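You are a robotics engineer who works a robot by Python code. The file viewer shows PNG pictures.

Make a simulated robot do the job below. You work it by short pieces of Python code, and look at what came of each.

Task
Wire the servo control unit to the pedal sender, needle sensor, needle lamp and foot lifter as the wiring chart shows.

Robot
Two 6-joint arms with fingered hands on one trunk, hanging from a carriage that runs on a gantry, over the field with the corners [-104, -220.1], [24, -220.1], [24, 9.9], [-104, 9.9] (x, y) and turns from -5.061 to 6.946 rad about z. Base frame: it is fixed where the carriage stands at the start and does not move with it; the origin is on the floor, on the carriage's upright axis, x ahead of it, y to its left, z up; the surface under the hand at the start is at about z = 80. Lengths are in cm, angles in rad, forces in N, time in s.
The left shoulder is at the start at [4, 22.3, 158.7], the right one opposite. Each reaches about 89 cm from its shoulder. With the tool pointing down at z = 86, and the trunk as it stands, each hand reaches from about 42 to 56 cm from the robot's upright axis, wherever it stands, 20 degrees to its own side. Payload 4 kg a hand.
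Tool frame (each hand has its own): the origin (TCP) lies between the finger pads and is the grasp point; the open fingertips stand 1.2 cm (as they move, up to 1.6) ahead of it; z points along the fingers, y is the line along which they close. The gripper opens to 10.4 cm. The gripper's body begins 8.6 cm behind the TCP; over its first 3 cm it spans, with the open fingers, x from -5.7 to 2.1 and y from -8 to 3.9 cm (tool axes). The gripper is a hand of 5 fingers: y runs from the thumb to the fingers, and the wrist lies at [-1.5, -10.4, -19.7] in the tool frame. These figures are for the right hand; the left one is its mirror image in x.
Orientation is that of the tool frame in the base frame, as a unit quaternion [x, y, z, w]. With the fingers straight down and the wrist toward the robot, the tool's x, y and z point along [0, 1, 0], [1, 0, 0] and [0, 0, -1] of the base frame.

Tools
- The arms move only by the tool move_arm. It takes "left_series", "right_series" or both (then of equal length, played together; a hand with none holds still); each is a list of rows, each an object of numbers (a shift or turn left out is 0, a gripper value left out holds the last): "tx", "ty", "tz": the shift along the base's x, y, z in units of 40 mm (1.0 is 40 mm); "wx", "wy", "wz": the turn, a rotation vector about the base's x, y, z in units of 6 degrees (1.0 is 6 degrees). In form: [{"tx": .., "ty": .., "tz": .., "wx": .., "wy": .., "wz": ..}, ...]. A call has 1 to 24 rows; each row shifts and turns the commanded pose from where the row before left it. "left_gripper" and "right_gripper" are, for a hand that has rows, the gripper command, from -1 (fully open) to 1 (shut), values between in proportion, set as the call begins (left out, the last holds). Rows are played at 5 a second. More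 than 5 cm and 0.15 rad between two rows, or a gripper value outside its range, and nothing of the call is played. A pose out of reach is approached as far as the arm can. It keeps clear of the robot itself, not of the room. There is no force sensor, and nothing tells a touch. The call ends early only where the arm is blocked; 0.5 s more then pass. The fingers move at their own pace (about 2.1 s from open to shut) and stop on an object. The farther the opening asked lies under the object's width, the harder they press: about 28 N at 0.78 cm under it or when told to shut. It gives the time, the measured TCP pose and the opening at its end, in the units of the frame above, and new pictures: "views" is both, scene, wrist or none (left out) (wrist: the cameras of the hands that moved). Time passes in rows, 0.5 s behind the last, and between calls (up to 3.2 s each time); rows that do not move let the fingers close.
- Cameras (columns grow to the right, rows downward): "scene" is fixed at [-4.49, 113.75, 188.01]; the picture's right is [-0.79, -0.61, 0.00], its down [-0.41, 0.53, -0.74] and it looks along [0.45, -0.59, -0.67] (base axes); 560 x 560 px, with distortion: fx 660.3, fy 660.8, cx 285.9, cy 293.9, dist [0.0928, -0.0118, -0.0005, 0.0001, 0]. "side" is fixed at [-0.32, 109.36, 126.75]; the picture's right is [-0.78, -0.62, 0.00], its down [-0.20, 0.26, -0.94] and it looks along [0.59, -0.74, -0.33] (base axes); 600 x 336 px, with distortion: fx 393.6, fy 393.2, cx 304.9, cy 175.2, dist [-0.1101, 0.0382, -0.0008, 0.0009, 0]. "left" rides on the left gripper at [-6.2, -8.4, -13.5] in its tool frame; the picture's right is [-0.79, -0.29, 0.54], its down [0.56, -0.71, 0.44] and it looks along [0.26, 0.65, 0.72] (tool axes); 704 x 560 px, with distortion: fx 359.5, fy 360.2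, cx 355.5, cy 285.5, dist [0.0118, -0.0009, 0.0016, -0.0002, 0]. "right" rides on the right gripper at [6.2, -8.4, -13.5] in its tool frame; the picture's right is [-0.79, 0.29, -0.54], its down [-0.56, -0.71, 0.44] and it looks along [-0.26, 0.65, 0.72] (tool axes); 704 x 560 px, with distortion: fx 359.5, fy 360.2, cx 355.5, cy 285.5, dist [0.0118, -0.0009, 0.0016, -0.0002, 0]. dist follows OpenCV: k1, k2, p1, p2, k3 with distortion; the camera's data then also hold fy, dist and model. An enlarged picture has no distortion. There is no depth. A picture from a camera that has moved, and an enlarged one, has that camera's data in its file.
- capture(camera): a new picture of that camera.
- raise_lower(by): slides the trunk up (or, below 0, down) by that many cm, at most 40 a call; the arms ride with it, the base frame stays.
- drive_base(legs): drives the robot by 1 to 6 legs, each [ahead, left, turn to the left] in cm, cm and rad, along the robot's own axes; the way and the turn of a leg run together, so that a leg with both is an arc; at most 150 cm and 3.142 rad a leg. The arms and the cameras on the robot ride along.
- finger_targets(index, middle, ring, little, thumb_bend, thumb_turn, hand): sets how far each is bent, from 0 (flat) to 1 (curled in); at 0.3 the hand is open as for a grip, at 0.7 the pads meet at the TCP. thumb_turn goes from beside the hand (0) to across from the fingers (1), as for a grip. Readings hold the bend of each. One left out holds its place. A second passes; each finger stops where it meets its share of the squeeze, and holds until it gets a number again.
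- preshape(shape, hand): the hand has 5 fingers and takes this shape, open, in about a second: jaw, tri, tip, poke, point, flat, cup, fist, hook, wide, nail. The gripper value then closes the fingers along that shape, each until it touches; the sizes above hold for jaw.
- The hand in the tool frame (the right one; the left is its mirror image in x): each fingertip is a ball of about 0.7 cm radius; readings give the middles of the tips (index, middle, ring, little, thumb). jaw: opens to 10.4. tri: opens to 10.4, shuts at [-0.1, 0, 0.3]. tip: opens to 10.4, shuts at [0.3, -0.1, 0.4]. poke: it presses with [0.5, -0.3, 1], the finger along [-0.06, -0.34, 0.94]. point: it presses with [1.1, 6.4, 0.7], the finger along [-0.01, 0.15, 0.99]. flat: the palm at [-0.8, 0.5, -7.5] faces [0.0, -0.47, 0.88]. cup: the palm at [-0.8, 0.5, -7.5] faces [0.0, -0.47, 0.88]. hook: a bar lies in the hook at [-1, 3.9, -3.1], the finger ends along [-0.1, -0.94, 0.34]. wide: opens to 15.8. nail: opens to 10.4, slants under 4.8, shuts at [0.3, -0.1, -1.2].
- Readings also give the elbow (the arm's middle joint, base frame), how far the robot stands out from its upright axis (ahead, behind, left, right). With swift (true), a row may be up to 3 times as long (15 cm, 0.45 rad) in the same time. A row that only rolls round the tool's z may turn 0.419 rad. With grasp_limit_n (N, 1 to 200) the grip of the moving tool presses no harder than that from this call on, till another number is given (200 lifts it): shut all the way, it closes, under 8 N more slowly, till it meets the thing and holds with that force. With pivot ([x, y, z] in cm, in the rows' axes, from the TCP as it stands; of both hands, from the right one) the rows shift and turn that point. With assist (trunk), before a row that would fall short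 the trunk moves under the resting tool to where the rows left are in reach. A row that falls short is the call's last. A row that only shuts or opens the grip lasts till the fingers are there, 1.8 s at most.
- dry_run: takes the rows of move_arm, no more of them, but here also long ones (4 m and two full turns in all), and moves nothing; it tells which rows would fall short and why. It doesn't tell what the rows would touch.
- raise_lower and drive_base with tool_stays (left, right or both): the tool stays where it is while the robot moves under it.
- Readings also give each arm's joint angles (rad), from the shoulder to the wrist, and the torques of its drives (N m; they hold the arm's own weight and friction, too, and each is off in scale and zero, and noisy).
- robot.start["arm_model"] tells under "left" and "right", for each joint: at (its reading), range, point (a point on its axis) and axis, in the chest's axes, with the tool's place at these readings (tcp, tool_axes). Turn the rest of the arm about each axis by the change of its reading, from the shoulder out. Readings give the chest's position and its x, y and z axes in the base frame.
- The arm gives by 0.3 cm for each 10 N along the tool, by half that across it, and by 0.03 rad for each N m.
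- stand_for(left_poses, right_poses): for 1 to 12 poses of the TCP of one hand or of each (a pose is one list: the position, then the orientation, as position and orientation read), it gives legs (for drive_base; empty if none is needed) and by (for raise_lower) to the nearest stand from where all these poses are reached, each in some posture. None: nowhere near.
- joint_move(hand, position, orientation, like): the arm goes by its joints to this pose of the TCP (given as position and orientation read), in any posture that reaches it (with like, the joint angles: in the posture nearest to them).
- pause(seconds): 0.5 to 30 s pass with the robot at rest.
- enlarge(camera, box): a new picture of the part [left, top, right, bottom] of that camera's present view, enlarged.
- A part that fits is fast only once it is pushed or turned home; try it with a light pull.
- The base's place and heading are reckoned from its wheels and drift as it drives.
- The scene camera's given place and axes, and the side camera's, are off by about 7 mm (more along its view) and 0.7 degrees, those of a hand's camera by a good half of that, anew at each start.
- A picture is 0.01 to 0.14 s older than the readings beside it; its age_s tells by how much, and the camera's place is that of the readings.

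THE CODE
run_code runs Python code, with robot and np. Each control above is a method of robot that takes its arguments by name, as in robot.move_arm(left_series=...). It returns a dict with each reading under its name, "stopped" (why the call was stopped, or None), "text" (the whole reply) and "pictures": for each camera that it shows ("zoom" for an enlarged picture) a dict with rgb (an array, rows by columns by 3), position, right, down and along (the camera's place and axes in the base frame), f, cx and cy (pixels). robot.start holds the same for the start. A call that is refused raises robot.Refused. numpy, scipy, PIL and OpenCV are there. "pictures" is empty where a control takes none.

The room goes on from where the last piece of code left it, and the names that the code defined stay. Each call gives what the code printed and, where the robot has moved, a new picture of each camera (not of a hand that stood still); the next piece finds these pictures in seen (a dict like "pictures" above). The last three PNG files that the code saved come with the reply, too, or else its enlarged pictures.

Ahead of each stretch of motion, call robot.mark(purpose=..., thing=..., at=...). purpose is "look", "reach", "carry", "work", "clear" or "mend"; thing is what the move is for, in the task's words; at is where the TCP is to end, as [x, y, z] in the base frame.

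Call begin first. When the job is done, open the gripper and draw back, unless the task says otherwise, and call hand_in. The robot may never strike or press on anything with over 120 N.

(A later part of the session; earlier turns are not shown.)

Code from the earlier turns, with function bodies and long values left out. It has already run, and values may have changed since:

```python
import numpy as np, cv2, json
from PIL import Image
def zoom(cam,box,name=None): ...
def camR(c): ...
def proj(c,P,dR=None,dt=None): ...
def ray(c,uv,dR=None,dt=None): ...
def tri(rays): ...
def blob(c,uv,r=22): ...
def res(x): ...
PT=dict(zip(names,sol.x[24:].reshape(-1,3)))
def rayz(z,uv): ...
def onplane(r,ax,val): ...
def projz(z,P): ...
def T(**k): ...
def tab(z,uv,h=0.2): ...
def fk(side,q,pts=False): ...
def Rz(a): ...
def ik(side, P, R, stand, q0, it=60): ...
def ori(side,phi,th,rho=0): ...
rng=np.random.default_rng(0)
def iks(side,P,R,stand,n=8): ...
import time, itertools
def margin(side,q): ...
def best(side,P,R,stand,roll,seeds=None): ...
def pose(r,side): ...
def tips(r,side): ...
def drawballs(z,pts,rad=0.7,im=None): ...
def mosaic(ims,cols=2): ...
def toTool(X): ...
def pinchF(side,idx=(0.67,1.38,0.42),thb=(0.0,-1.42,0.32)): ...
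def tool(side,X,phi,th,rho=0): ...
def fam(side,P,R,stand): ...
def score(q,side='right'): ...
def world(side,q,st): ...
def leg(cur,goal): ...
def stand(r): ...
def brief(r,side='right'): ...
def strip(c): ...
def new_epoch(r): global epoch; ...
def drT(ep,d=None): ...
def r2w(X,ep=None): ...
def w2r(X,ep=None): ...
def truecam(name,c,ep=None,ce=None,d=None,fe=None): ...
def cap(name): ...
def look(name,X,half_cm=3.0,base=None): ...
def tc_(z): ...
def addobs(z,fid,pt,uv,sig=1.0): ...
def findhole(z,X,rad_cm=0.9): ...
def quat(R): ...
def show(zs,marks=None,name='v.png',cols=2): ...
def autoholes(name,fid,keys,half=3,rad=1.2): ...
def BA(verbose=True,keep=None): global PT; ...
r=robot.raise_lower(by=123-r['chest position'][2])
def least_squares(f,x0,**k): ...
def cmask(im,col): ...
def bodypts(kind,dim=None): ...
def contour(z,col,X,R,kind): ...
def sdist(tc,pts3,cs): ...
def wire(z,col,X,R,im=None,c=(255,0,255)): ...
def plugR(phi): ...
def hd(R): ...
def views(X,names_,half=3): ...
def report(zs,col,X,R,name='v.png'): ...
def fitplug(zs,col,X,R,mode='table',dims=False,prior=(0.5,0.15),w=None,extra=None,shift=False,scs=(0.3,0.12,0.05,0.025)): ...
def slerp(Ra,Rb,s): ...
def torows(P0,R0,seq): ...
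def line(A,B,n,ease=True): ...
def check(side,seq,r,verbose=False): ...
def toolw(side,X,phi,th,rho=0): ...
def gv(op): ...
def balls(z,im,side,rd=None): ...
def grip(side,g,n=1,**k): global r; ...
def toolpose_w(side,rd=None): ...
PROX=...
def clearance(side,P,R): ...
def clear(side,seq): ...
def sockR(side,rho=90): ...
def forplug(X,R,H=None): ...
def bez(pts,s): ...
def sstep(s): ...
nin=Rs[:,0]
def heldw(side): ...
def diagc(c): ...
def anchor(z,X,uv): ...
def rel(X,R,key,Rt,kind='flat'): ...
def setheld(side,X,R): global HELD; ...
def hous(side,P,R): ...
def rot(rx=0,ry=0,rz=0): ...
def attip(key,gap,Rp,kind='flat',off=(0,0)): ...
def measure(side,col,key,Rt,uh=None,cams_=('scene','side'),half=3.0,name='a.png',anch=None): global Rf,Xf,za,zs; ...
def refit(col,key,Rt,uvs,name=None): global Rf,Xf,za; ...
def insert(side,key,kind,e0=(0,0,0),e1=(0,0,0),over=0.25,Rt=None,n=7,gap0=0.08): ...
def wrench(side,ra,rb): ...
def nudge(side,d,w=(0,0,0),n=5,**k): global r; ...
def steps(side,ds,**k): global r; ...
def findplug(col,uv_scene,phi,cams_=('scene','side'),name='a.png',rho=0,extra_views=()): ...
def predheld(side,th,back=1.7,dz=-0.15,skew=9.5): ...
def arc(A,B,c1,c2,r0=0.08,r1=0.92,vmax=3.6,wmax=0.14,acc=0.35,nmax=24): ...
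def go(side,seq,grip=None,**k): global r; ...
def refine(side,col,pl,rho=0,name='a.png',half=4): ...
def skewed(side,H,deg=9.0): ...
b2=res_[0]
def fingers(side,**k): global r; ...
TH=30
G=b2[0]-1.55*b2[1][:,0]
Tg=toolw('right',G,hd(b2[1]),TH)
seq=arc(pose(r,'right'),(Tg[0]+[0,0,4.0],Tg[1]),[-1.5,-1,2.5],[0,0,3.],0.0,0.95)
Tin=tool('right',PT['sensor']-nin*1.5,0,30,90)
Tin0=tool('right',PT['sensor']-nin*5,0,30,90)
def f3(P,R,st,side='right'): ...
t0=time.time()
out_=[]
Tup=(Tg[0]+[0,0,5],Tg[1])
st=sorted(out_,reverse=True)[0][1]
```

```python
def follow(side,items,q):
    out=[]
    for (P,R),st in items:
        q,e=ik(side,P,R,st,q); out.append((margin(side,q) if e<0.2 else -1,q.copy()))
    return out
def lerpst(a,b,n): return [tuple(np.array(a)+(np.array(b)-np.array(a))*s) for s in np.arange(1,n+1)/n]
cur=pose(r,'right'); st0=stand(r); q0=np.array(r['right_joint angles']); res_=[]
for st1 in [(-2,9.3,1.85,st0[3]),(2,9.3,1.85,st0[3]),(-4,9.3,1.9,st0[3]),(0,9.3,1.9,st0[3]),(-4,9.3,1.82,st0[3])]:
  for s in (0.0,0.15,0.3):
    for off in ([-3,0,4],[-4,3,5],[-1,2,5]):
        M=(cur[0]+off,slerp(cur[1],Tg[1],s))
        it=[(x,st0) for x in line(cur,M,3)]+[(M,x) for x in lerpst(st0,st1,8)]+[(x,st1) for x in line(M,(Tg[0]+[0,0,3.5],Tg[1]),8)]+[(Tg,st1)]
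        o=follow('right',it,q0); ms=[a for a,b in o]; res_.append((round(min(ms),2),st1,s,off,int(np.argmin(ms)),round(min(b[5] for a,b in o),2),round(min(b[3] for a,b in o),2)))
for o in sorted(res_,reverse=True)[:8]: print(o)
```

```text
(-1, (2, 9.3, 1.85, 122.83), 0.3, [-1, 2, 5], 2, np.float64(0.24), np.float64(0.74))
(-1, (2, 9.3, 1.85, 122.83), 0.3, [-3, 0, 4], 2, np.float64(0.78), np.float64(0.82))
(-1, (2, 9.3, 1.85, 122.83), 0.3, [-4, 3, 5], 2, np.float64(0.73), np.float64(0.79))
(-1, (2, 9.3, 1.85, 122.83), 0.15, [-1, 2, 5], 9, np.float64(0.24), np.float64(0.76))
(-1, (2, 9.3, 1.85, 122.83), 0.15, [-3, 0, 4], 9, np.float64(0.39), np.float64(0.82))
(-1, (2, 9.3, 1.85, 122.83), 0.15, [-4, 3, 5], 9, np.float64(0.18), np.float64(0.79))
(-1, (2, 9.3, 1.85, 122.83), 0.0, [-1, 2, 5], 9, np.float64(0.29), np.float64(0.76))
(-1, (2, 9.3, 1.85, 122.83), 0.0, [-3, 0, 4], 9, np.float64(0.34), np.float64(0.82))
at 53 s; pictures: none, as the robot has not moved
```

```python
hs=[0.95,1.15,1.35,1.5,1.65,1.75,1.85,1.95]
for xb,cz in ((0,123),(8,123),(0,130),(8,130),(16,130),(8,136)):
    print('base x',xb,'chest',cz)
    for s in (0,0.2,0.35,0.5,0.75,1.0):
        M=(cur[0]*(1-s)+Tg[0]*s+np.array([-2*(1-s),0,5*min(1,2-2*s)]),slerp(cur[1],Tg[1],s))
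        print('  s',s,[float(round(score(f3(*M,(xb,9.3,h,cz))),2)) for h in hs])
```

```text
base x 0 chest 123
  s 0 [0.38, 0.46, 0.56, 0.37, -1.0, -1.0, -1.0, -1.0]
  s 0.2 [0.15, 0.29, 0.49, 0.67, -1.0, -1.0, -1.0, -1.0]
  s 0.35 [-1.0, 0.11, 0.34, 0.58, 0.27, -1.0, -1.0, -1.0]
  s 0.5 [-1.0, -1.0, 0.15, 0.39, 0.78, -1.0, -1.0, -1.0]
  s 0.75 [-1.0, -1.0, -1.0, -1.0, 0.29, 0.19, -1.0, -1.0]
  s 1.0 [-1.0, -1.0, -1.0, -1.0, -1.0, 0.03, 0.3, -1.0]
base x 8 chest 123
  s 0 [0.16, 0.24, 0.34, 0.37, -1.0, -1.0, -1.0, -1.0]
  s 0.2 [0.0, 0.14, 0.33, 0.49, 0.31, -1.0, -1.0, -1.0]
  s 0.35 [-1.0, 0.01, 0.23, 0.44, 0.63, -1.0, -1.0, -1.0]
  s 0.5 [-1.0, -1.0, 0.06, 0.3, 0.62, -1.0, -1.0, -1.0]
  s 0.75 [-1.0, -1.0, -1.0, -1.0, 0.21, 0.48, -1.0, -1.0]
  s 1.0 [-1.0, -1.0, -1.0, -1.0, -1.0, -1.0, 0.21, 0.38]
base x 0 chest 130
  s 0 [0.1, 0.45, 0.4, 0.27, 0.04, -1.0, -1.0, -1.0]
  s 0.2 [0.05, 0.32, 0.5, 0.56, 0.32, -0.05, -1.0, -1.0]
  s 0.35 [-0.17, 0.12, 0.32, 0.52, 0.56, -0.01, -1.0, -1.0]
  s 0.5 [-1.0, -1.0, 0.11, 0.32, 0.6, 0.57, -1.0, -1.0]
  s 0.75 [-1.0, -1.0, -1.0, -1.0, 0.16, 0.36, 0.61, -1.0]
  s 1.0 [-1.0, -1.0, -1.0, -1.0, -1.0, -1.0, 0.04, 0.25]
base x 8 chest 130
  s 0 [0.26, 0.3, 0.35, 0.34, 0.09, -1.0, -1.0, -1.0]
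  s 0.2 [0.03, 0.15, 0.3, 0.42, 0.46, 0.21, -1.0, -1.0]
  s 0.35 [-1.0, -1.0, 0.18, 0.35, 0.54, 0.4, -1.0, -1.0]
  s 0.5 [-1.0, -1.0, 0.01, 0.21, 0.44, 0.63, -1.0, -1.0]
  s 0.75 [-1.0, -1.0, -1.0, -1.0, 0.08, 0.26, 0.48, -1.0]
  s 1.0 [-1.0, -1.0, -1.0, -1.0, -1.0, -1.0, -1.0, 0.18]
base x 16 chest 130
  s 0 [0.03, 0.07, 0.09, 0.06, -1.0, -1.0, -1.0, -1.0]
  s 0.2 [-1.0, -1.0, 0.1, 0.2, 0.25, 0.19, -1.0, -1.0]
  s 0.35 [-1.0, -1.0, 0.02, 0.17, 0.32, 0.4, -1.0, -1.0]
  s 0.5 [-1.0, -1.0, -1.0, 0.06, 0.27, 0.42, -1.0, -1.0]
  s 0.75 [-1.0, -1.0, -1.0, -1.0, -1.0, 0.12, 0.31, 0.49]
  s 1.0 [-1.0, -1.0, -1.0, -1.0, -1.0, -1.0, -1.0, 0.05]
base x 8 chest 136
  s 0 [0.26, 0.35, 0.32, 0.26, 0.15, -1.0, -1.0, -1.0]
  s 0.2 [0.1, 0.18, 0.3, 0.39, 0.41, 0.29, 0.06, -1.0]
  s 0.35 [-1.0, -1.0, 0.15, 0.29, 0.44, 0.5, 0.31, -1.0]
  s 0.5 [-1.0, -1.0, -1.0, 0.14, 0.33, 0.46, 0.55, -1.0]
  s 0.75 [-1.0, -1.0, -1.0, -1.0, -1.0, 0.12, 0.28, 0.45]
  s 1.0 [-1.0, -1.0, -1.0, -1.0, -1.0, -1.0, -1.0, -1.0]
at 53 s; pictures: none, as the robot has not moved
```

```python
def famq(side,P,R,st,seeds):
    for q0 in seeds:
        q,e=ik(side,P,R,st,np.array(q0,float),20)
        if e<0.1 and np.sign(q[5])==np.sign(q0[5]) and abs(q[4]-q0[4])<1.7 and abs(q[4]+q[6]-q0[4]-q0[6])<2.2: return q
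    return None
F2p=[[0,.2,0,1.6,2.3,.9,-1.4],[-.4,.5,0,2.0,2.3,1.2,-0.8]]; F2i=[[0.2,.3,0,1.3,2.5,.6,0.8],[-.5,.8,0,1.8,2.5,.6,1.4]]
F1p=[[0,.2,0,1.6,0,-.9,1.0]]; F1i=[[0.2,.2,0,1.3,0.3,-.6,2.6]]
PP={'b2':(Tg,'p'),'sen':(Tin,'i'),'sen0':(Tin0,'i'),'ped':(tool('right',PT['pedal']-nin*1.5,0,30,90),'i'),'B':(tool('right',PT['B']-nin*1.5,0,30,90),'i'),
'yp':(tool('right',[36.3,36.5,80.9],112,30),'p'),'rp':(tool('right',[47.4,34,80.7],76,30),'p')}
t0=time.time()
for st in itertools.product([16,23.5],[9.3],[0.9,1.15,1.4,1.65],[124,132,140]):
    print(st,{k:(float(round(score(famq('right',*T_,st,F2p if ty=='p' else F2i)),2)),float(round(score(famq('right',*T_,st,F1p if ty=='p' else F1i)),2))) for k,(T_,ty) in PP.items()})
print(time.time()-t0)
```

```text
(16, 9.3, 0.9, 124) {'b2': (0.09, -0.08), 'sen': (-1.0, -1.0), 'sen0': (-1.0, -1.0), 'ped': (-1.0, -1.0), 'B': (-1.0, 0.06), 'yp': (-1.0, -1.0), 'rp': (-1.0, -1.0)}
(16, 9.3, 0.9, 132) {'b2': (-1.0, -1.0), 'sen': (-1.0, -1.0), 'sen0': (-1.0, -1.0), 'ped': (-1.0, -1.0), 'B': (-1.0, 0.09), 'yp': (-1.0, -1.0), 'rp': (-1.0, -1.0)}
(16, 9.3, 0.9, 140) {'b2': (-1.0, -1.0), 'sen': (-1.0, -1.0), 'sen0': (-1.0, -1.0), 'ped': (-1.0, -1.0), 'B': (-1.0, 0.16), 'yp': (-1.0, -1.0), 'rp': (0.0, -1.0)}
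(16, 9.3, 1.15, 124) {'b2': (0.34, 0.19), 'sen': (-1.0, -1.0), 'sen0': (-1.0, -1.0), 'ped': (-1.0, -1.0), 'B': (-1.0, -1.0), 'yp': (-1.0, -1.0), 'rp': (-1.0, -1.0)}
(16, 9.3, 1.15, 132) {'b2': (0.35, 0.12), 'sen': (-1.0, -1.0), 'sen0': (-1.0, -1.0), 'ped': (-1.0, -1.0), 'B': (-1.0, -1.0), 'yp': (0.0, -1.0), 'rp': (0.07, -1.0)}
(16, 9.3, 1.15, 140) {'b2': (-1.0, -1.0), 'sen': (-1.0, -1.0), 'sen0': (-1.0, -1.0), 'ped': (-1.0, -1.0), 'B': (-1.0, -1.0), 'yp': (0.12, -1.0), 'rp': (0.15, 0.01)}
(16, 9.3, 1.4, 124) {'b2': (0.28, 0.44), 'sen': (-1.0, -1.0), 'sen0': (-1.0, -1.0), 'ped': (-1.0, -1.0), 'B': (-1.0, -1.0), 'yp': (0.04, -1.0), 'rp': (0.02, -1.0)}
(16, 9.3, 1.4, 132) {'b2': (0.31, 0.44), 'sen': (-1.0, -1.0), 'sen0': (-1.0, -1.0), 'ped': (-1.0, -1.0), 'B': (-1.0, -1.0), 'yp': (0.2, -1.0), 'rp': (0.27, -1.0)}
(16, 9.3, 1.4, 140) {'b2': (0.4, 0.07), 'sen': (-1.0, -1.0), 'sen0': (-1.0, -1.0), 'ped': (-1.0, -1.0), 'B': (-1.0, -1.0), 'yp': (0.25, 0.02), 'rp': (0.31, 0.12)}
(16, 9.3, 1.65, 124) {'b2': (-1.0, 0.29), 'sen': (-1.0, -1.0), 'sen0': (-1.0, -1.0), 'ped': (-1.0, -1.0), 'B': (-1.0, -1.0), 'yp': (-1.0, -1.0), 'rp': (-1.0, -1.0)}
(16, 9.3, 1.65, 132) {'b2': (-1.0, 0.5), 'sen': (-1.0, -1.0), 'sen0': (-1.0, -1.0), 'ped': (-1.0, -1.0), 'B': (0.12, -1.0), 'yp': (0.2, -1.0), 'rp': (0.21, 0.13)}
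(16, 9.3, 1.65, 140) {'b2': (0.1, 0.36), 'sen': (-1.0, -1.0), 'sen0': (-1.0, -1.0), 'ped': (-1.0, -1.0), 'B': (0.36, -1.0), 'yp': (0.34, 0.13), 'rp': (0.47, 0.22)}
(23.5, 9.3, 0.9, 124) {'b2': (-1.0, -1.0), 'sen': (-1.0, -1.0), 'sen0': (-1.0, -1.0), 'ped': (-1.0, -1.0), 'B': (-1.0, 0.08), 'yp': (-1.0, -1.0), 'rp': (-1.0, -1.0)}
(23.5, 9.3, 0.9, 132) {'b2': (-1.0, -1.0), 'sen': (-1.0, -1.0), 'sen0': (-1.0, -1.0), 'ped': (-1.0, -1.0), 'B': (-1.0, 0.15), 'yp': (-1.0, -1.0), 'rp': (-1.0, -1.0)}
(23.5, 9.3, 0.9, 140) {'b2': (-1.0, -1.0), 'sen': (-0.04, -1.0), 'sen0': (0.06, -1.0), 'ped': (-1.0, -1.0), 'B': (-1.0, 0.16), 'yp': (-1.0, -1.0), 'rp': (-1.0, -1.0)}
(23.5, 9.3, 1.15, 124) {'b2': (0.18, 0.06), 'sen': (-1.0, -1.0), 'sen0': (-1.0, -1.0), 'ped': (-1.0, -1.0), 'B': (-1.0, -1.0), 'yp': (-1.0, -1.0), 'rp': (-1.0, -1.0)}
(23.5, 9.3, 1.15, 132) {'b2': (0.21, 0.1), 'sen': (-1.0, -1.0), 'sen0': (-1.0, -1.0), 'ped': (-1.0, -1.0), 'B': (-1.0, -1.0), 'yp': (-1.0, -1.0), 'rp': (-1.0, -1.0)}
(23.5, 9.3, 1.15, 140) {'b2': (-1.0, -1.0), 'sen': (-1.0, -1.0), 'sen0': (-1.0, -1.0), 'ped': (-1.0, -1.0), 'B': (-1.0, -1.0), 'yp': (-1.0, -1.0), 'rp': (-1.0, -1.0)}
(23.5, 9.3, 1.4, 124) {'b2': (0.25, 0.28), 'sen': (-1.0, -1.0), 'sen0': (-1.0, -1.0), 'ped': (-1.0, -1.0), 'B': (-1.0, -1.0), 'yp': (-1.0, -1.0), 'rp': (-1.0, -1.0)}
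(23.5, 9.3, 1.4, 132) {'b2': (0.43, 0.3), 'sen': (-1.0, -1.0), 'sen0': (-1.0, -1.0), 'ped': (0.07, -1.0), 'B': (-1.0, -1.0), 'yp': (-1.0, -1.0), 'rp': (-1.0, -1.0)}
(23.5, 9.3, 1.4, 140) {'b2': (0.46, 0.22), 'sen': (-1.0, -1.0), 'sen0': (-1.0, -1.0), 'ped': (-1.0, -1.0), 'B': (0.07, -1.0), 'yp': (-1.0, -1.0), 'rp': (0.03, -1.0)}
(23.5, 9.3, 1.65, 124) {'b2': (0.05, 0.23), 'sen': (-1.0, -1.0), 'sen0': (-1.0, -1.0), 'ped': (-1.0, -1.0), 'B': (0.01, -1.0), 'yp': (-1.0, -1.0), 'rp': (-1.0, -1.0)}
(23.5, 9.3, 1.65, 132) {'b2': (0.15, 0.43), 'sen': (-1.0, -1.0), 'sen0': (-1.0, -1.0), 'ped': (-1.0, -1.0), 'B': (0.22, -1.0), 'yp': (-1.0, -1.0), 'rp': (0.05, -1.0)}
(23.5, 9.3, 1.65, 140) {'b2': (0.22, 0.33), 'sen': (-1.0, -1.0), 'sen0': (0.02, -1.0), 'ped': (-1.0, -1.0), 'B': (0.36, -1.0), 'yp': (0.04, -1.0), 'rp': (0.16, 0.02)}
7.008574724197388
at 53 s; pictures: none, as the robot has not moved
```

```python
def Mpose(s,up,dx=0,dy=0): return (cur[0]*(1-s)+Tg[0]*s+np.array([dx,dy,up]),slerp(cur[1],Tg[1],s))
def evalplan(v,verbose=False):
    x1,h1,x2,h2,s1,s2,u1,u2,dx2,dy2=v; st1=(x1,9.3,h1,st0[3]); st2=(x2,9.3,h2,st0[3])
    M1=Mpose(s1,u1,-2,0); M2=Mpose(s2,u2,dx2,dy2)
    it=[(x,st0) for x in line(cur,M1,2)]+[(M1,x) for x in lerpst(st0,st1,4)]+[(x,st1) for x in line(M1,M2,4)]+[(M2,x) for x in lerpst(st1,st2,4)]+[(x,st2) for x in line(M2,(Tg[0]+[0,0,3],Tg[1]),3)]+[(Tg,st2)]
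    q=q0.copy(); w=9
    for (P,R),st in it:
        q,e=ik('right',P,R,st,q,15)
        if e>0.2: return -1
        w=min(w,margin('right',q),q[5]-0.2,q[3]-0.35,1.6-q[1])
        if verbose: print(np.round(st,2),np.delete(q,2))
    return w
lo=np.array([-4,1.45,-6,1.78,0.05,0.6,2.5,2.5,-3,-2]); hi=np.array([8,1.68,10,1.95,0.2,0.9,4,4.5,1,4])
t0=time.time(); bestv=None;bs=-2
while time.time()-t0<25:
    v=rng.uniform(lo,hi) if (bs<0 or rng.random()<0.2) else np.clip(bestv+rng.normal(size=10)*(hi-lo)*0.1,lo,hi)
    s_=evalplan(v)
    if s_>bs: bs,bestv=s_,v
print(bs,bestv); evalplan(bestv,True)
```

```text
0.1448455737623125 [-1.1   1.61 -4.43  1.8   0.07  0.76  2.57  3.37 -0.98  1.33]
[  4.72   8.71   0.95 122.83] [ 0.71  0.12  0.83 -2.58  0.73 -0.12]
[  4.72   8.71   0.95 122.83] [ 0.7   0.11  0.93 -2.66  0.83 -0.09]
[  3.27   8.86   1.11 122.83] [ 0.58  0.34  1.08 -2.55  0.85  0.03]
[  1.81   9.01   1.28 122.83] [ 0.42  0.6   1.19 -2.39  0.81  0.17]
[  0.36   9.15   1.44 122.83] [ 0.18  0.89  1.26 -2.2   0.67  0.34]
[ -1.1    9.3    1.61 122.83] [-0.27  1.26  1.28 -1.91  0.34  0.58]
[ -1.1    9.3    1.61 122.83] [-0.19  1.25  1.25 -1.93  0.57  0.3 ]
[ -1.1    9.3    1.61 122.83] [ 0.01  1.18  1.22 -2.15  0.95 -0.03]
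[ -1.1    9.3    1.61 122.83] [ 0.2   1.08  1.2  -2.48  1.27 -0.37]
[ -1.1    9.3    1.61 122.83] [ 0.29  1.    1.2  -2.71  1.42 -0.61]
[ -1.93   9.3    1.66 122.83] [ 0.19  1.1   1.18 -2.6   1.36 -0.56]
[ -2.76   9.3    1.7  122.83] [ 0.06  1.2   1.15 -2.47  1.28 -0.5 ]
[ -3.6    9.3    1.75 122.83] [-0.1   1.31  1.12 -2.32  1.18 -0.44]
[ -4.43   9.3    1.8  122.83] [-0.36  1.45  1.08 -2.1   1.02 -0.37]
[ -4.43   9.3    1.8  122.83] [-0.27  1.4   1.1  -2.26  1.12 -0.47]
[ -4.43   9.3    1.8  122.83] [-0.19  1.34  1.12 -2.46  1.24 -0.61]
[ -4.43   9.3    1.8  122.83] [-0.16  1.3   1.14 -2.59  1.3  -0.71]
[ -4.43   9.3    1.8  122.83] [-0.09  1.2   1.08 -2.7   1.28 -0.74]
at 53 s; pictures: none, as the robot has not moved
```

```python
x1,h1,x2,h2,s1,s2,u1,u2,dx2,dy2=bestv
M1=Mpose(s1,u1+0.5,-2,0); M2=Mpose(s2,u2,dx2,dy2)
go('right',line(pose(r,'right'),M1,4)); print(r['right_bend'])
def drive(goal,stay=None):
    global r
    k={'tool_stays':stay} if stay else {}
    r=robot.drive_base(legs=[leg(r['robot x, y, heading'],goal)],**k); new_epoch(r)
    brief(r,stay if stay in('left','right') else 'right')
    if r['stopped']: print(r['text'][:400])
drive((x1,9.2,h1-0.01),'right')
print(r['right_bend'],r['right_fingertips'])
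```

```text
t 54.1 stop None pos [66.33, 60.5, 88.1] quat [-0.663, 0.321, -0.08, 0.671] open 0.03 q [0.695, 0.115, 0.0, 0.946, -2.662, 0.836, -0.084] base [4.68, 8.78, 0.95] chest [4.72, 8.72, 122.83]
  err [ 0.08 -0.22 -0.15] [ 0.25  0.12 -0.24] tips [0.5, -1.13, -0.68] [-0.33, 0.05, -0.5]
[0.77, 1.0, 1.0, 1.0, 0.63, 1.0]
t 60.2 stop None pos [65.31, 61.72, 87.99] quat [-0.667, 0.313, -0.071, 0.673] open 0.03 q [-0.241, 1.239, 0.0, 1.279, -1.916, 0.365, 0.553] base [-1.14, 9.11, 1.612] chest [-1.19, 9.06, 122.87]
[0.78, 1.0, 1.0, 1.0, 0.63, 1.0] [[0.5, -1.13, -0.68], [-0.96, -0.7, -5.82], [-2.59, -0.95, -6.36], [-4.2, -1.06, -6.68], [-0.33, 0.05, -0.5]]
at 60 s; pictures: scene, right, left, side
```

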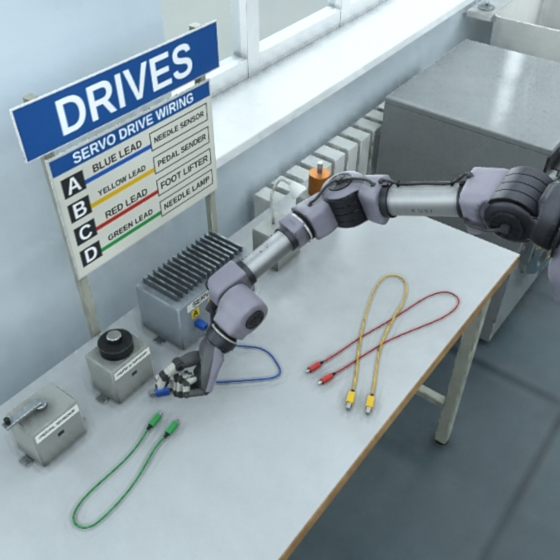

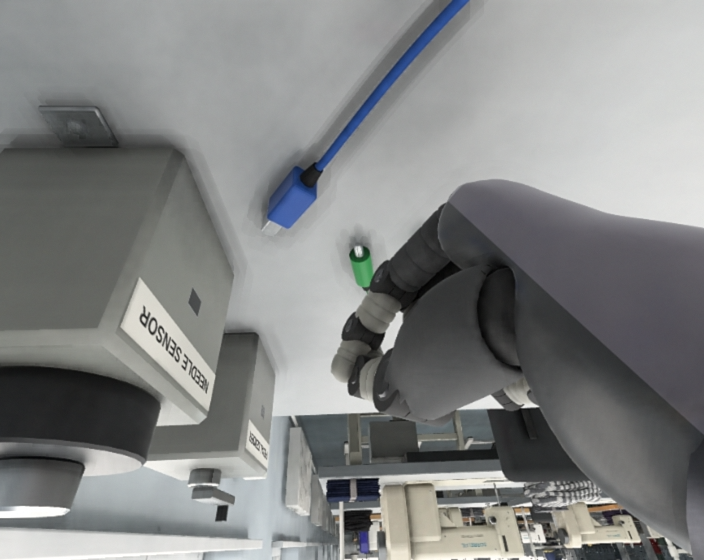

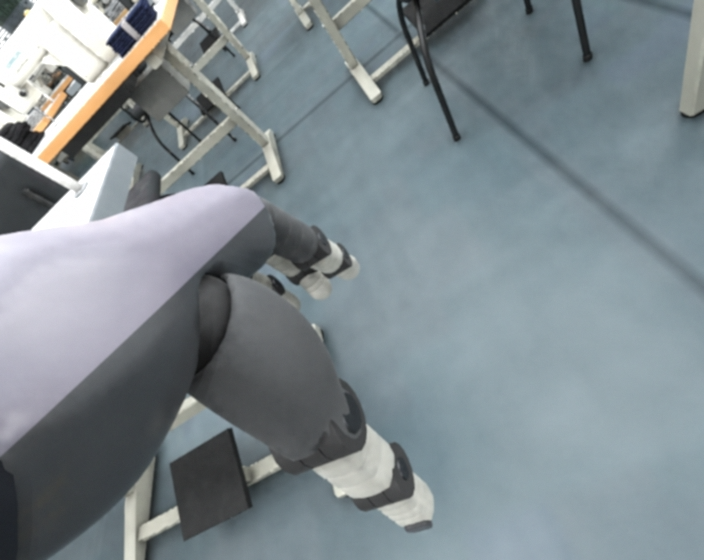

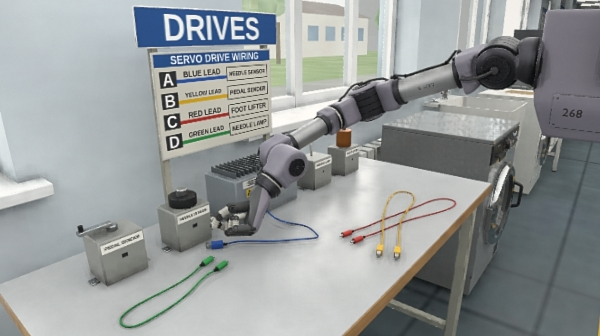

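```python
c=truecam('left',cap('left')); print(r['left_position'],r['left_elbow'],r['stands out'])
for nm,uv,z in (('top corner',(118,143),76),('top corner2',(137,160),76),('edge',(60,215),76),('pedal',(232,430),8),('pedal',(250,510),8),('foot',(323,335),2),('foot2',(280,462),3),('leg',(135,550),3)):
    print(nm,onplane(ray(c,uv),2,z))
zz=zoom('left',[0,80,260,280])
```

```text
[-36.28, 37.23, 74.59] [-37.35, -5.28, 96.09] [50.6, 19.6, 43.7, 70.2]
top corner [-69.85 101.36  76.  ]
top corner2 [-60.68  83.94  76.  ]
edge [-85.12  94.22  76.  ]
pedal [-117.61   78.23    8.  ]
pedal [-111.8    54.14    8.  ]
foot [-80.92  95.37   2.  ]
foot2 [-104.11   63.92    3.  ]
leg [-169.73   60.7     3.  ]
at 60 s; pictures: 253_zoom.png
```

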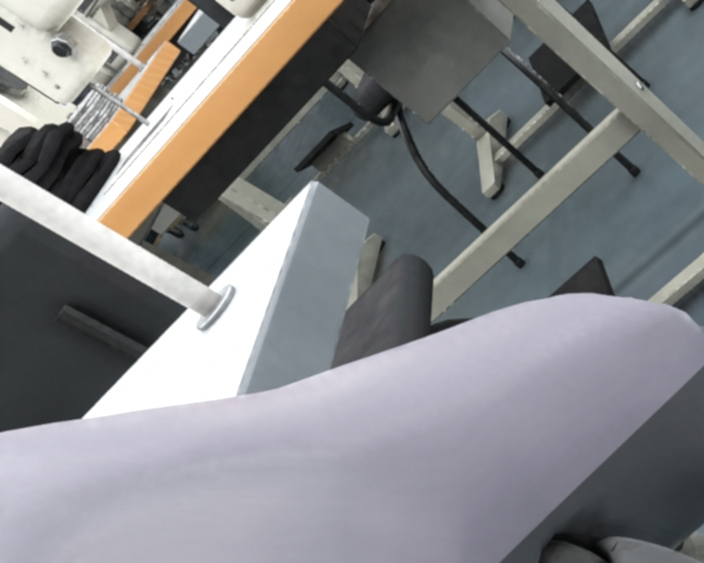

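```python
z=look('right',PT['sensor'],2); uv,u=findhole(z,PT['sensor'],1.0); print(uv,u)
if uv is not None: addobs(z,'r6','sensor',uv,1.5)
seq=line(pose(r,'right'),M2,11); check('right',seq,r); clear('right',seq)
go('right',seq,grip=gv(3.0)); print(r['right_bend'])
drive((x2,9.2,h2),'right')
fingers('right',thumb_turn=0.92)
```

```text
[342.43 284.41] [352.32 283.59]
check: margin 0.15 max dq 0.14 lowest elbow/wrist 100.5 end q [ 0.3   1.    0.    1.19 -2.72  1.41 -0.61]
table 3.42 part 2 row 4 | boxes 3.36 part 7 row 10 | end [4.03 8.   3.36 7.  ]
t 62.8 stop None pos [66.96, 60.0, 85.68] quat [0.898, 0.246, 0.212, -0.297] open 2.97 q [0.286, 1.012, 0.0, 1.196, -2.702, 1.408, -0.599] base [-1.14, 9.11, 1.612] chest [-1.2, 9.08, 122.87]
  err [-0.04  0.02  0.28] [ 0.28 -0.01 -0.12] tips [0.71, 2.1, 0.39] [0.03, -2.31, 0.36]
[0.59, 0.93, 0.95, 0.96, 0.59, 1.0]
t 65.1 stop None pos [67.41, 59.46, 85.57] quat [0.899, 0.243, 0.213, -0.296] open 2.97 q [-0.386, 1.466, 0.0, 1.079, -2.079, 1.002, -0.358] base [-4.72, 9.04, 1.797] chest [-4.42, 9.2, 122.86]
t 66.0 None open 3.04 bend [0.59, 0.93, 0.95, 0.96, 0.59, 0.93] tips [0.71, 2.1, 0.39] [1.01, -2.42, 0.25]
at 66 s; pictures: scene, right, left, side, 255_zoom.png
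```

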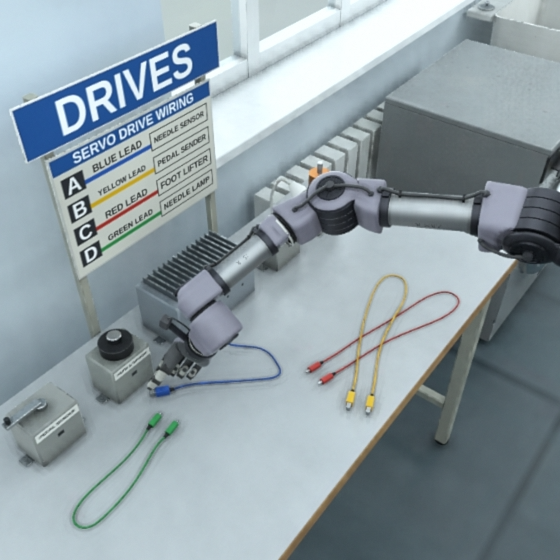

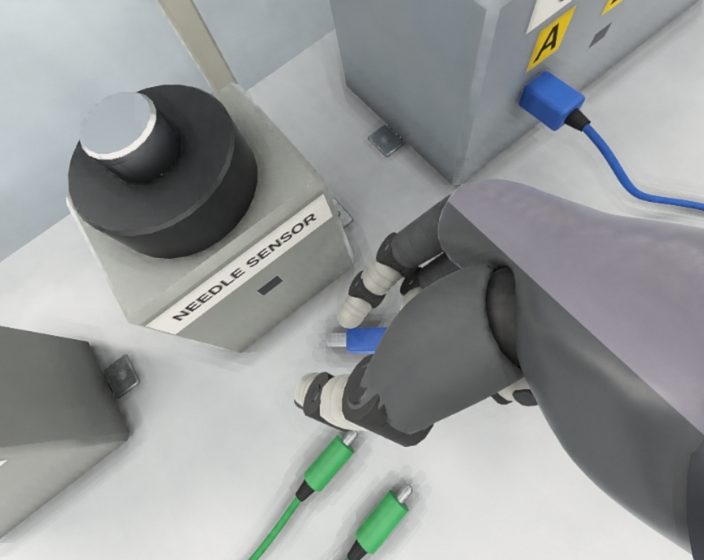

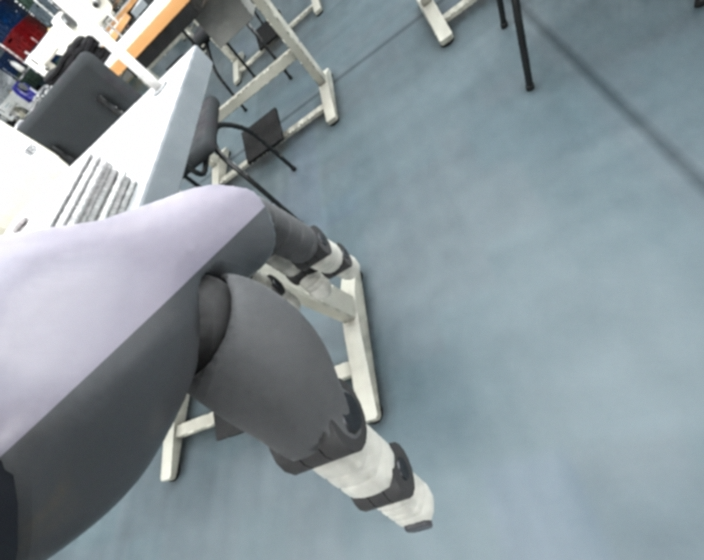

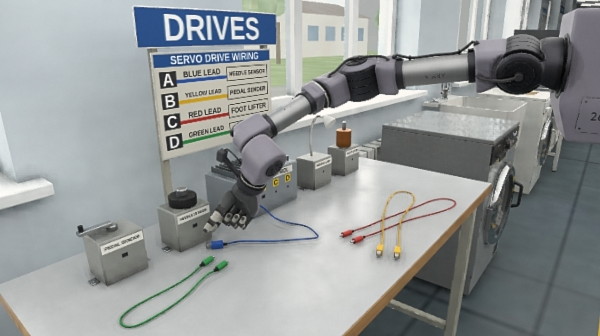

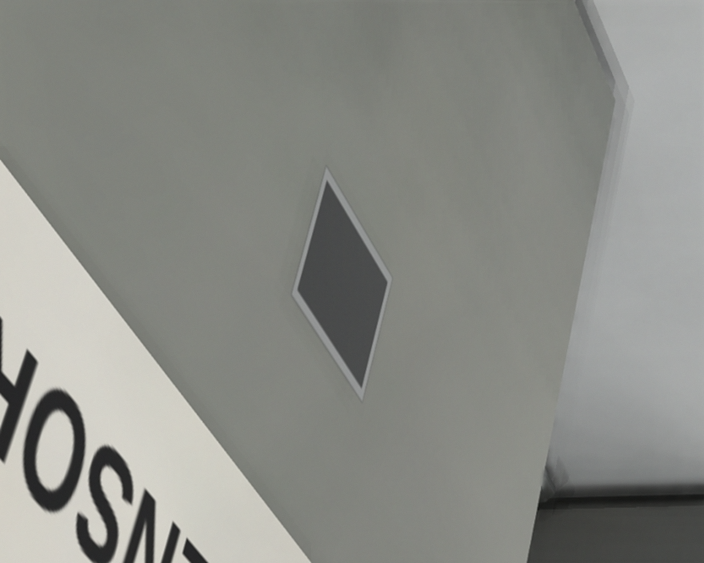

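```python
_=autoholes('right','r7',['sensor'],2,1.0)
c=cap('right'); zq=[look('right',PT[k],2,c) for k in ('B','sc_senL','sc_ctlL')]
show(zq,[PT[k] for k in ('B','sc_senL','sc_ctlL')],'b.png')
```

```text
sensor [373.93 252.87] [351.41 281.89]
at 66 s; pictures: b.png
```

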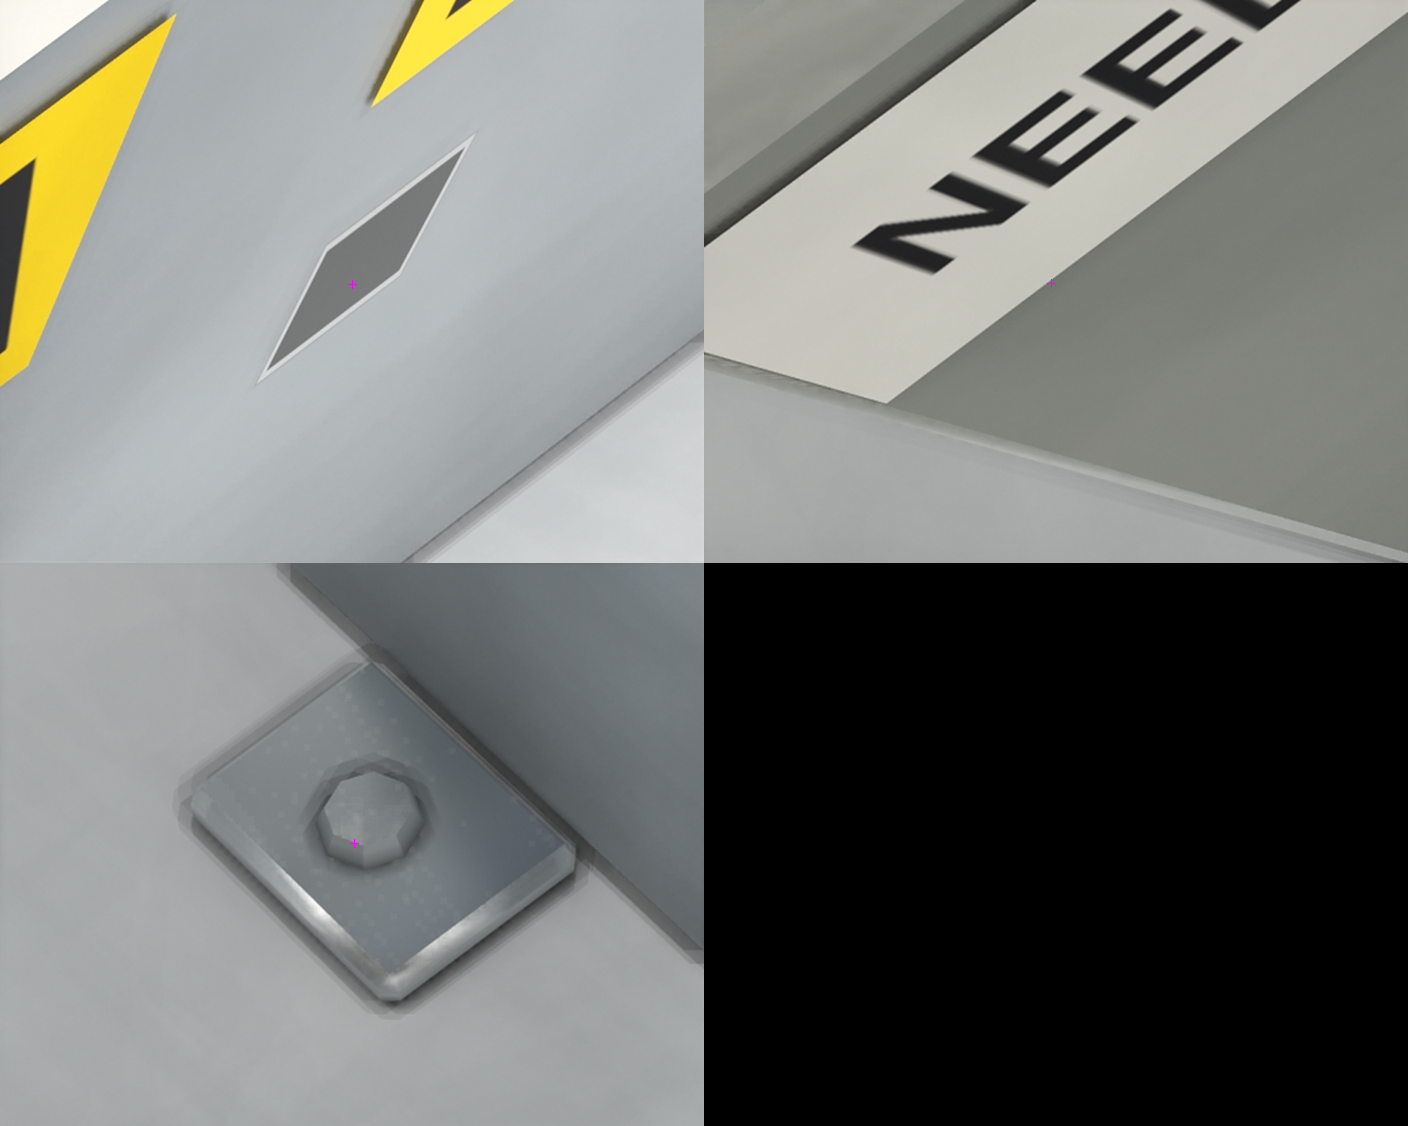

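```python
addobs(zq[0],'r7','B',diagc([(257,384),(326,247),(477,131),(401,272)]),1.5); addobs(zq[2],'r7','sc_ctlL',(370,250),5)
BA()
b2=refine('right','blue',b2)
PF={s:pinchF(s,(0.68,1.2,0.35),(0.80,-1.5,0.3)) for s in ('left','right')}
G=b2[0]-1.5*b2[1][:,0]; G[2]=80.88; Tg=toolw('right',G,hd(b2[1]),TH)
seq=arc(pose(r,'right'),Tg,[0,0,0.],[0,0,3.],0.0,0.6,vmax=1.2); print(len(seq)); check('right',seq,r); clear('right',seq)
```

```text
rms 0.37 worst [('right0', '@ri', [0.4, -1.3]), ('side0', 'sc_lampL', [-0.4, -1.1]), ('r2', 'g2tip', [-0.2, 1.0]), ('scene0', 'sc_lampL', [-0.1, 1.0])]
scene [-0.15  0.44 -0.17] [ 0.17 -0.53  0.89]
side [ 0.24 -0.18  0.22] [-0.44  0.34 -0.46]
left [ 0.2   0.04 -0.02] [-0.08 -0.04 -0.21]
right [-0.46  0.16  0.35] [-0.07  0.02 -0.22]
drift 3 [-0.11  0.17] 0.01
{'pedal': [72.84, 79.08, 85.38], 'sensor': [72.93, 61.07, 85.38], 'A': [73.01, 42.84, 85.37], 'B': [73.03, 37.63, 85.37], 'C': [73.03, 32.42, 85.37], 'D': [73.06, 27.21, 85.37], 'lamp': [73.12, 8.99, 85.37], 'lifter': [73.2, -9.04, 85.37], 'sc_ctlL': [79.53, 48.56, 80.25]}
blue [69.1  59.7  80.69] 52.5 shift [-0.03 -0.07  0.  ]
8
check: margin 0.12 max dq 0.14 lowest elbow/wrist 96.7 end q [-0.1   1.2   0.    1.1  -2.74  1.28 -0.75]
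table -0.42 part 1 row 7 | boxes 2.48 part 7 row 7 | end [-0.42  1.    2.48  7.  ]
at 66 s; pictures: a.png
```

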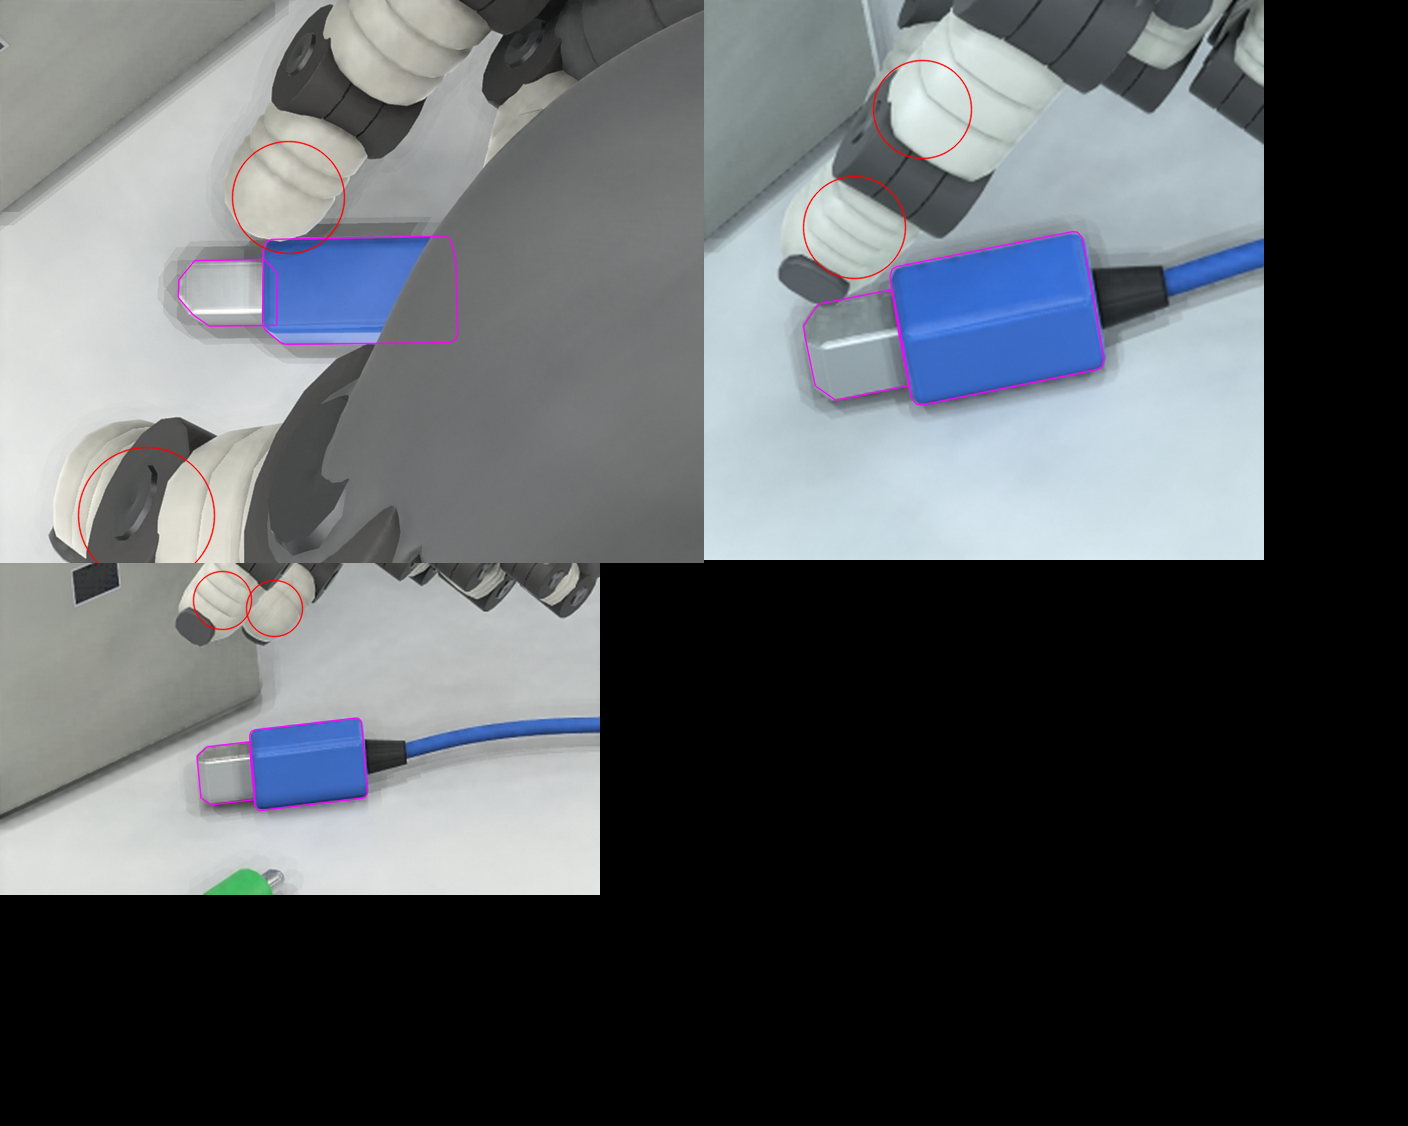

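```python
ZT=PT['A'][2]-5.45; PROX[1]=[0.8,-1.5,0.4,0.9]
G[2]=ZT+1.05; Tg=toolw('right',G,hd(b2[1]),TH)
seq=arc(pose(r,'right'),Tg,[0,0,0.],[0,0,3.],0.0,0.6,vmax=1.2)
go('right',seq)
b2=refine('right','blue',b2,half=3.2)
```

```text
t 68.1 stop None pos [68.16, 57.65, 80.93] quat [0.859, 0.442, 0.237, -0.101] open 3.04 q [-0.087, 1.194, 0.0, 1.087, -2.738, 1.278, -0.761] base [-4.73, 9.04, 1.797] chest [-4.44, 9.21, 122.86]
  err [0.21 0.05 0.04] [-0.04  0.19 -0.26] tips [0.71, 2.1, 0.39] [1.01, -2.42, 0.25]
blue [69.21 59.73 80.7 ] 52.3 shift [0.12 0.03 0.01]
at 68 s; pictures: scene, right, side, a.png
```

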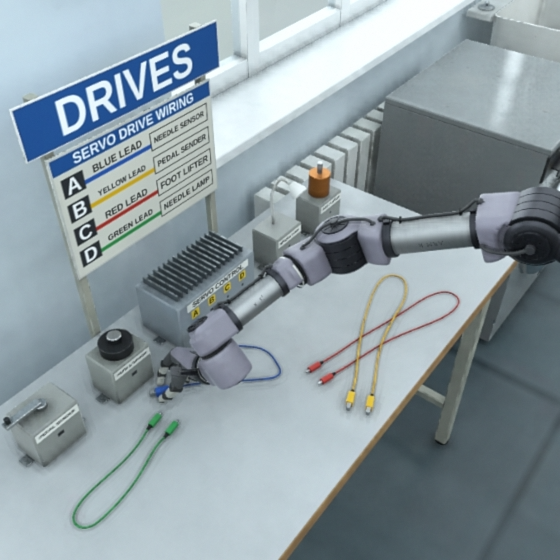

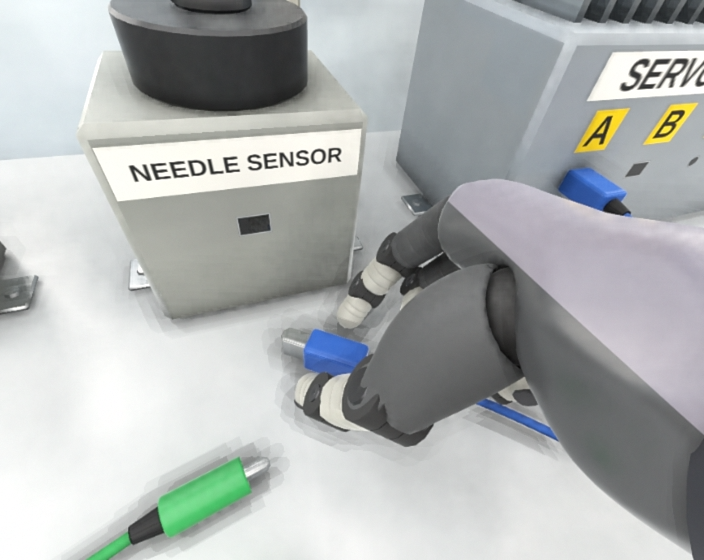

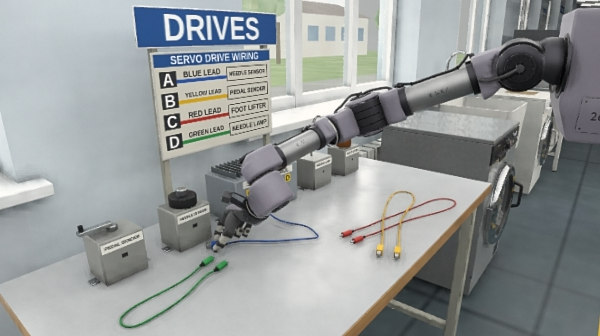

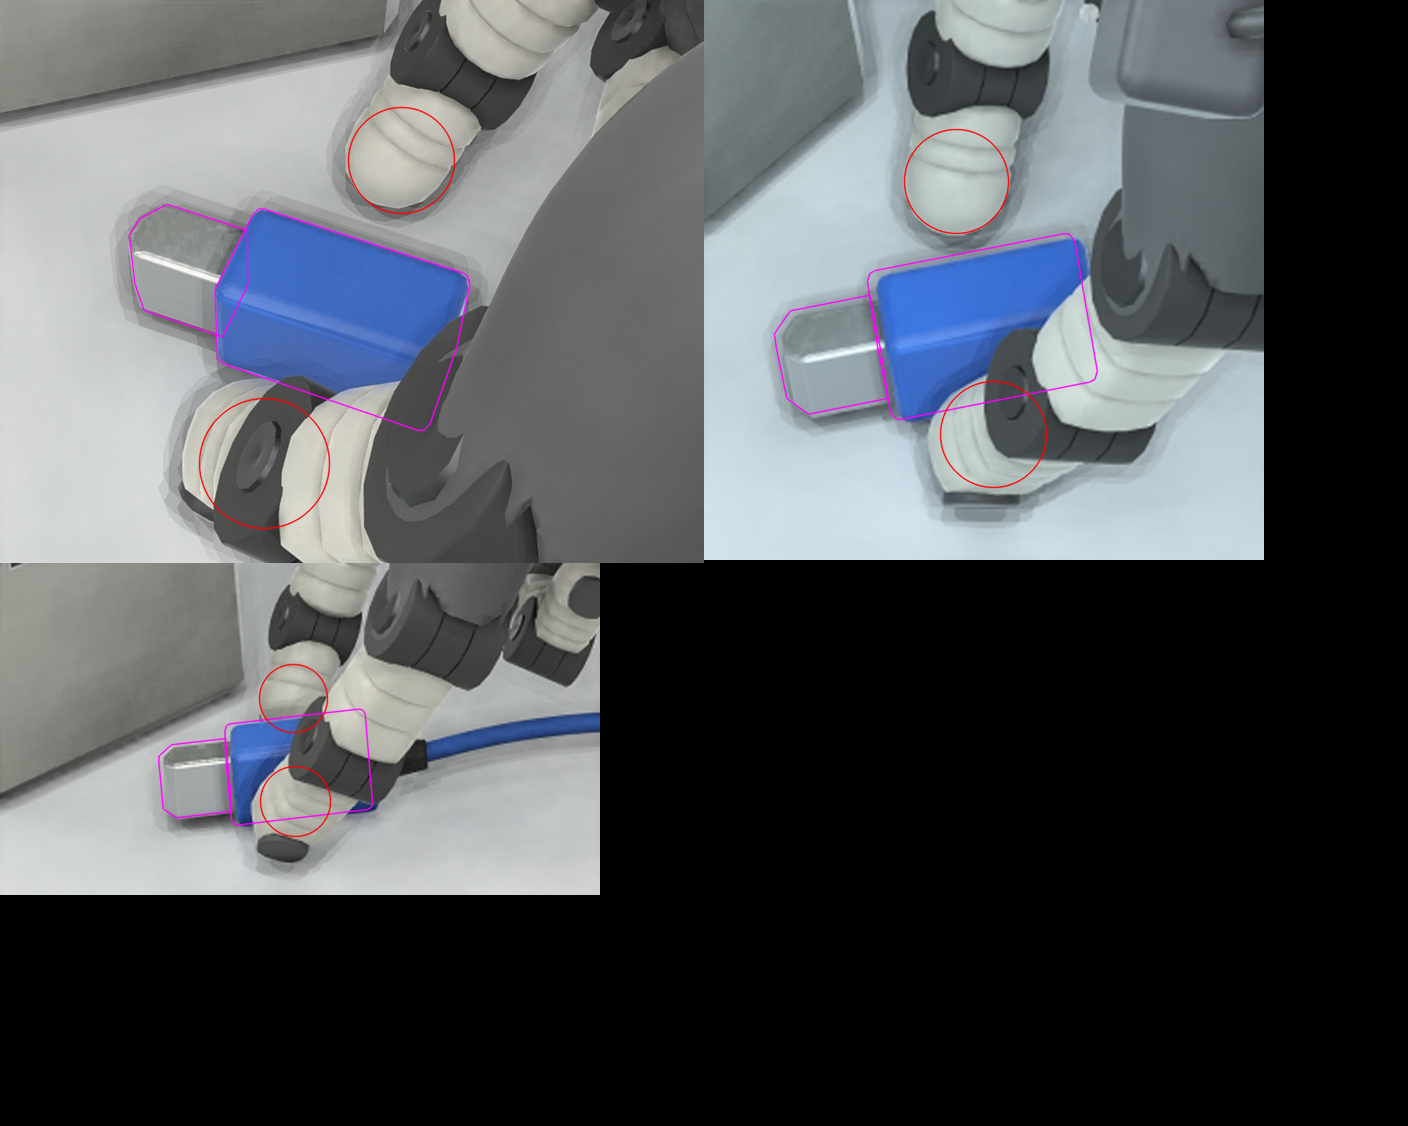

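```python
fingers('right',index=0.74,thumb_bend=0.74,thumb_turn=0.94)
zs=views(G,['right','scene','side'],3.2)
b2h=fitplug(zs,'blue',*b2,mode='free',w=[1,.8,.6]); print(b2h[0],hd(b2h[1]),b2h[1][2])
Image.fromarray(mosaic([balls(z,wire(z,'blue',*b2h),'right') for z in zs],2)).save('a.png')
```

```text
t 69.4 None open 0.8 bend [0.59, 0.93, 0.95, 0.96, 0.73, 0.95] tips [0.74, 2.08, 0.46] [1.02, -0.19, 0.1]
[69.47 59.48 81.3 ] 54.5897722728987 [-0.02  0.08  1.  ]
at 69 s; pictures: scene, right, side, a.png
```

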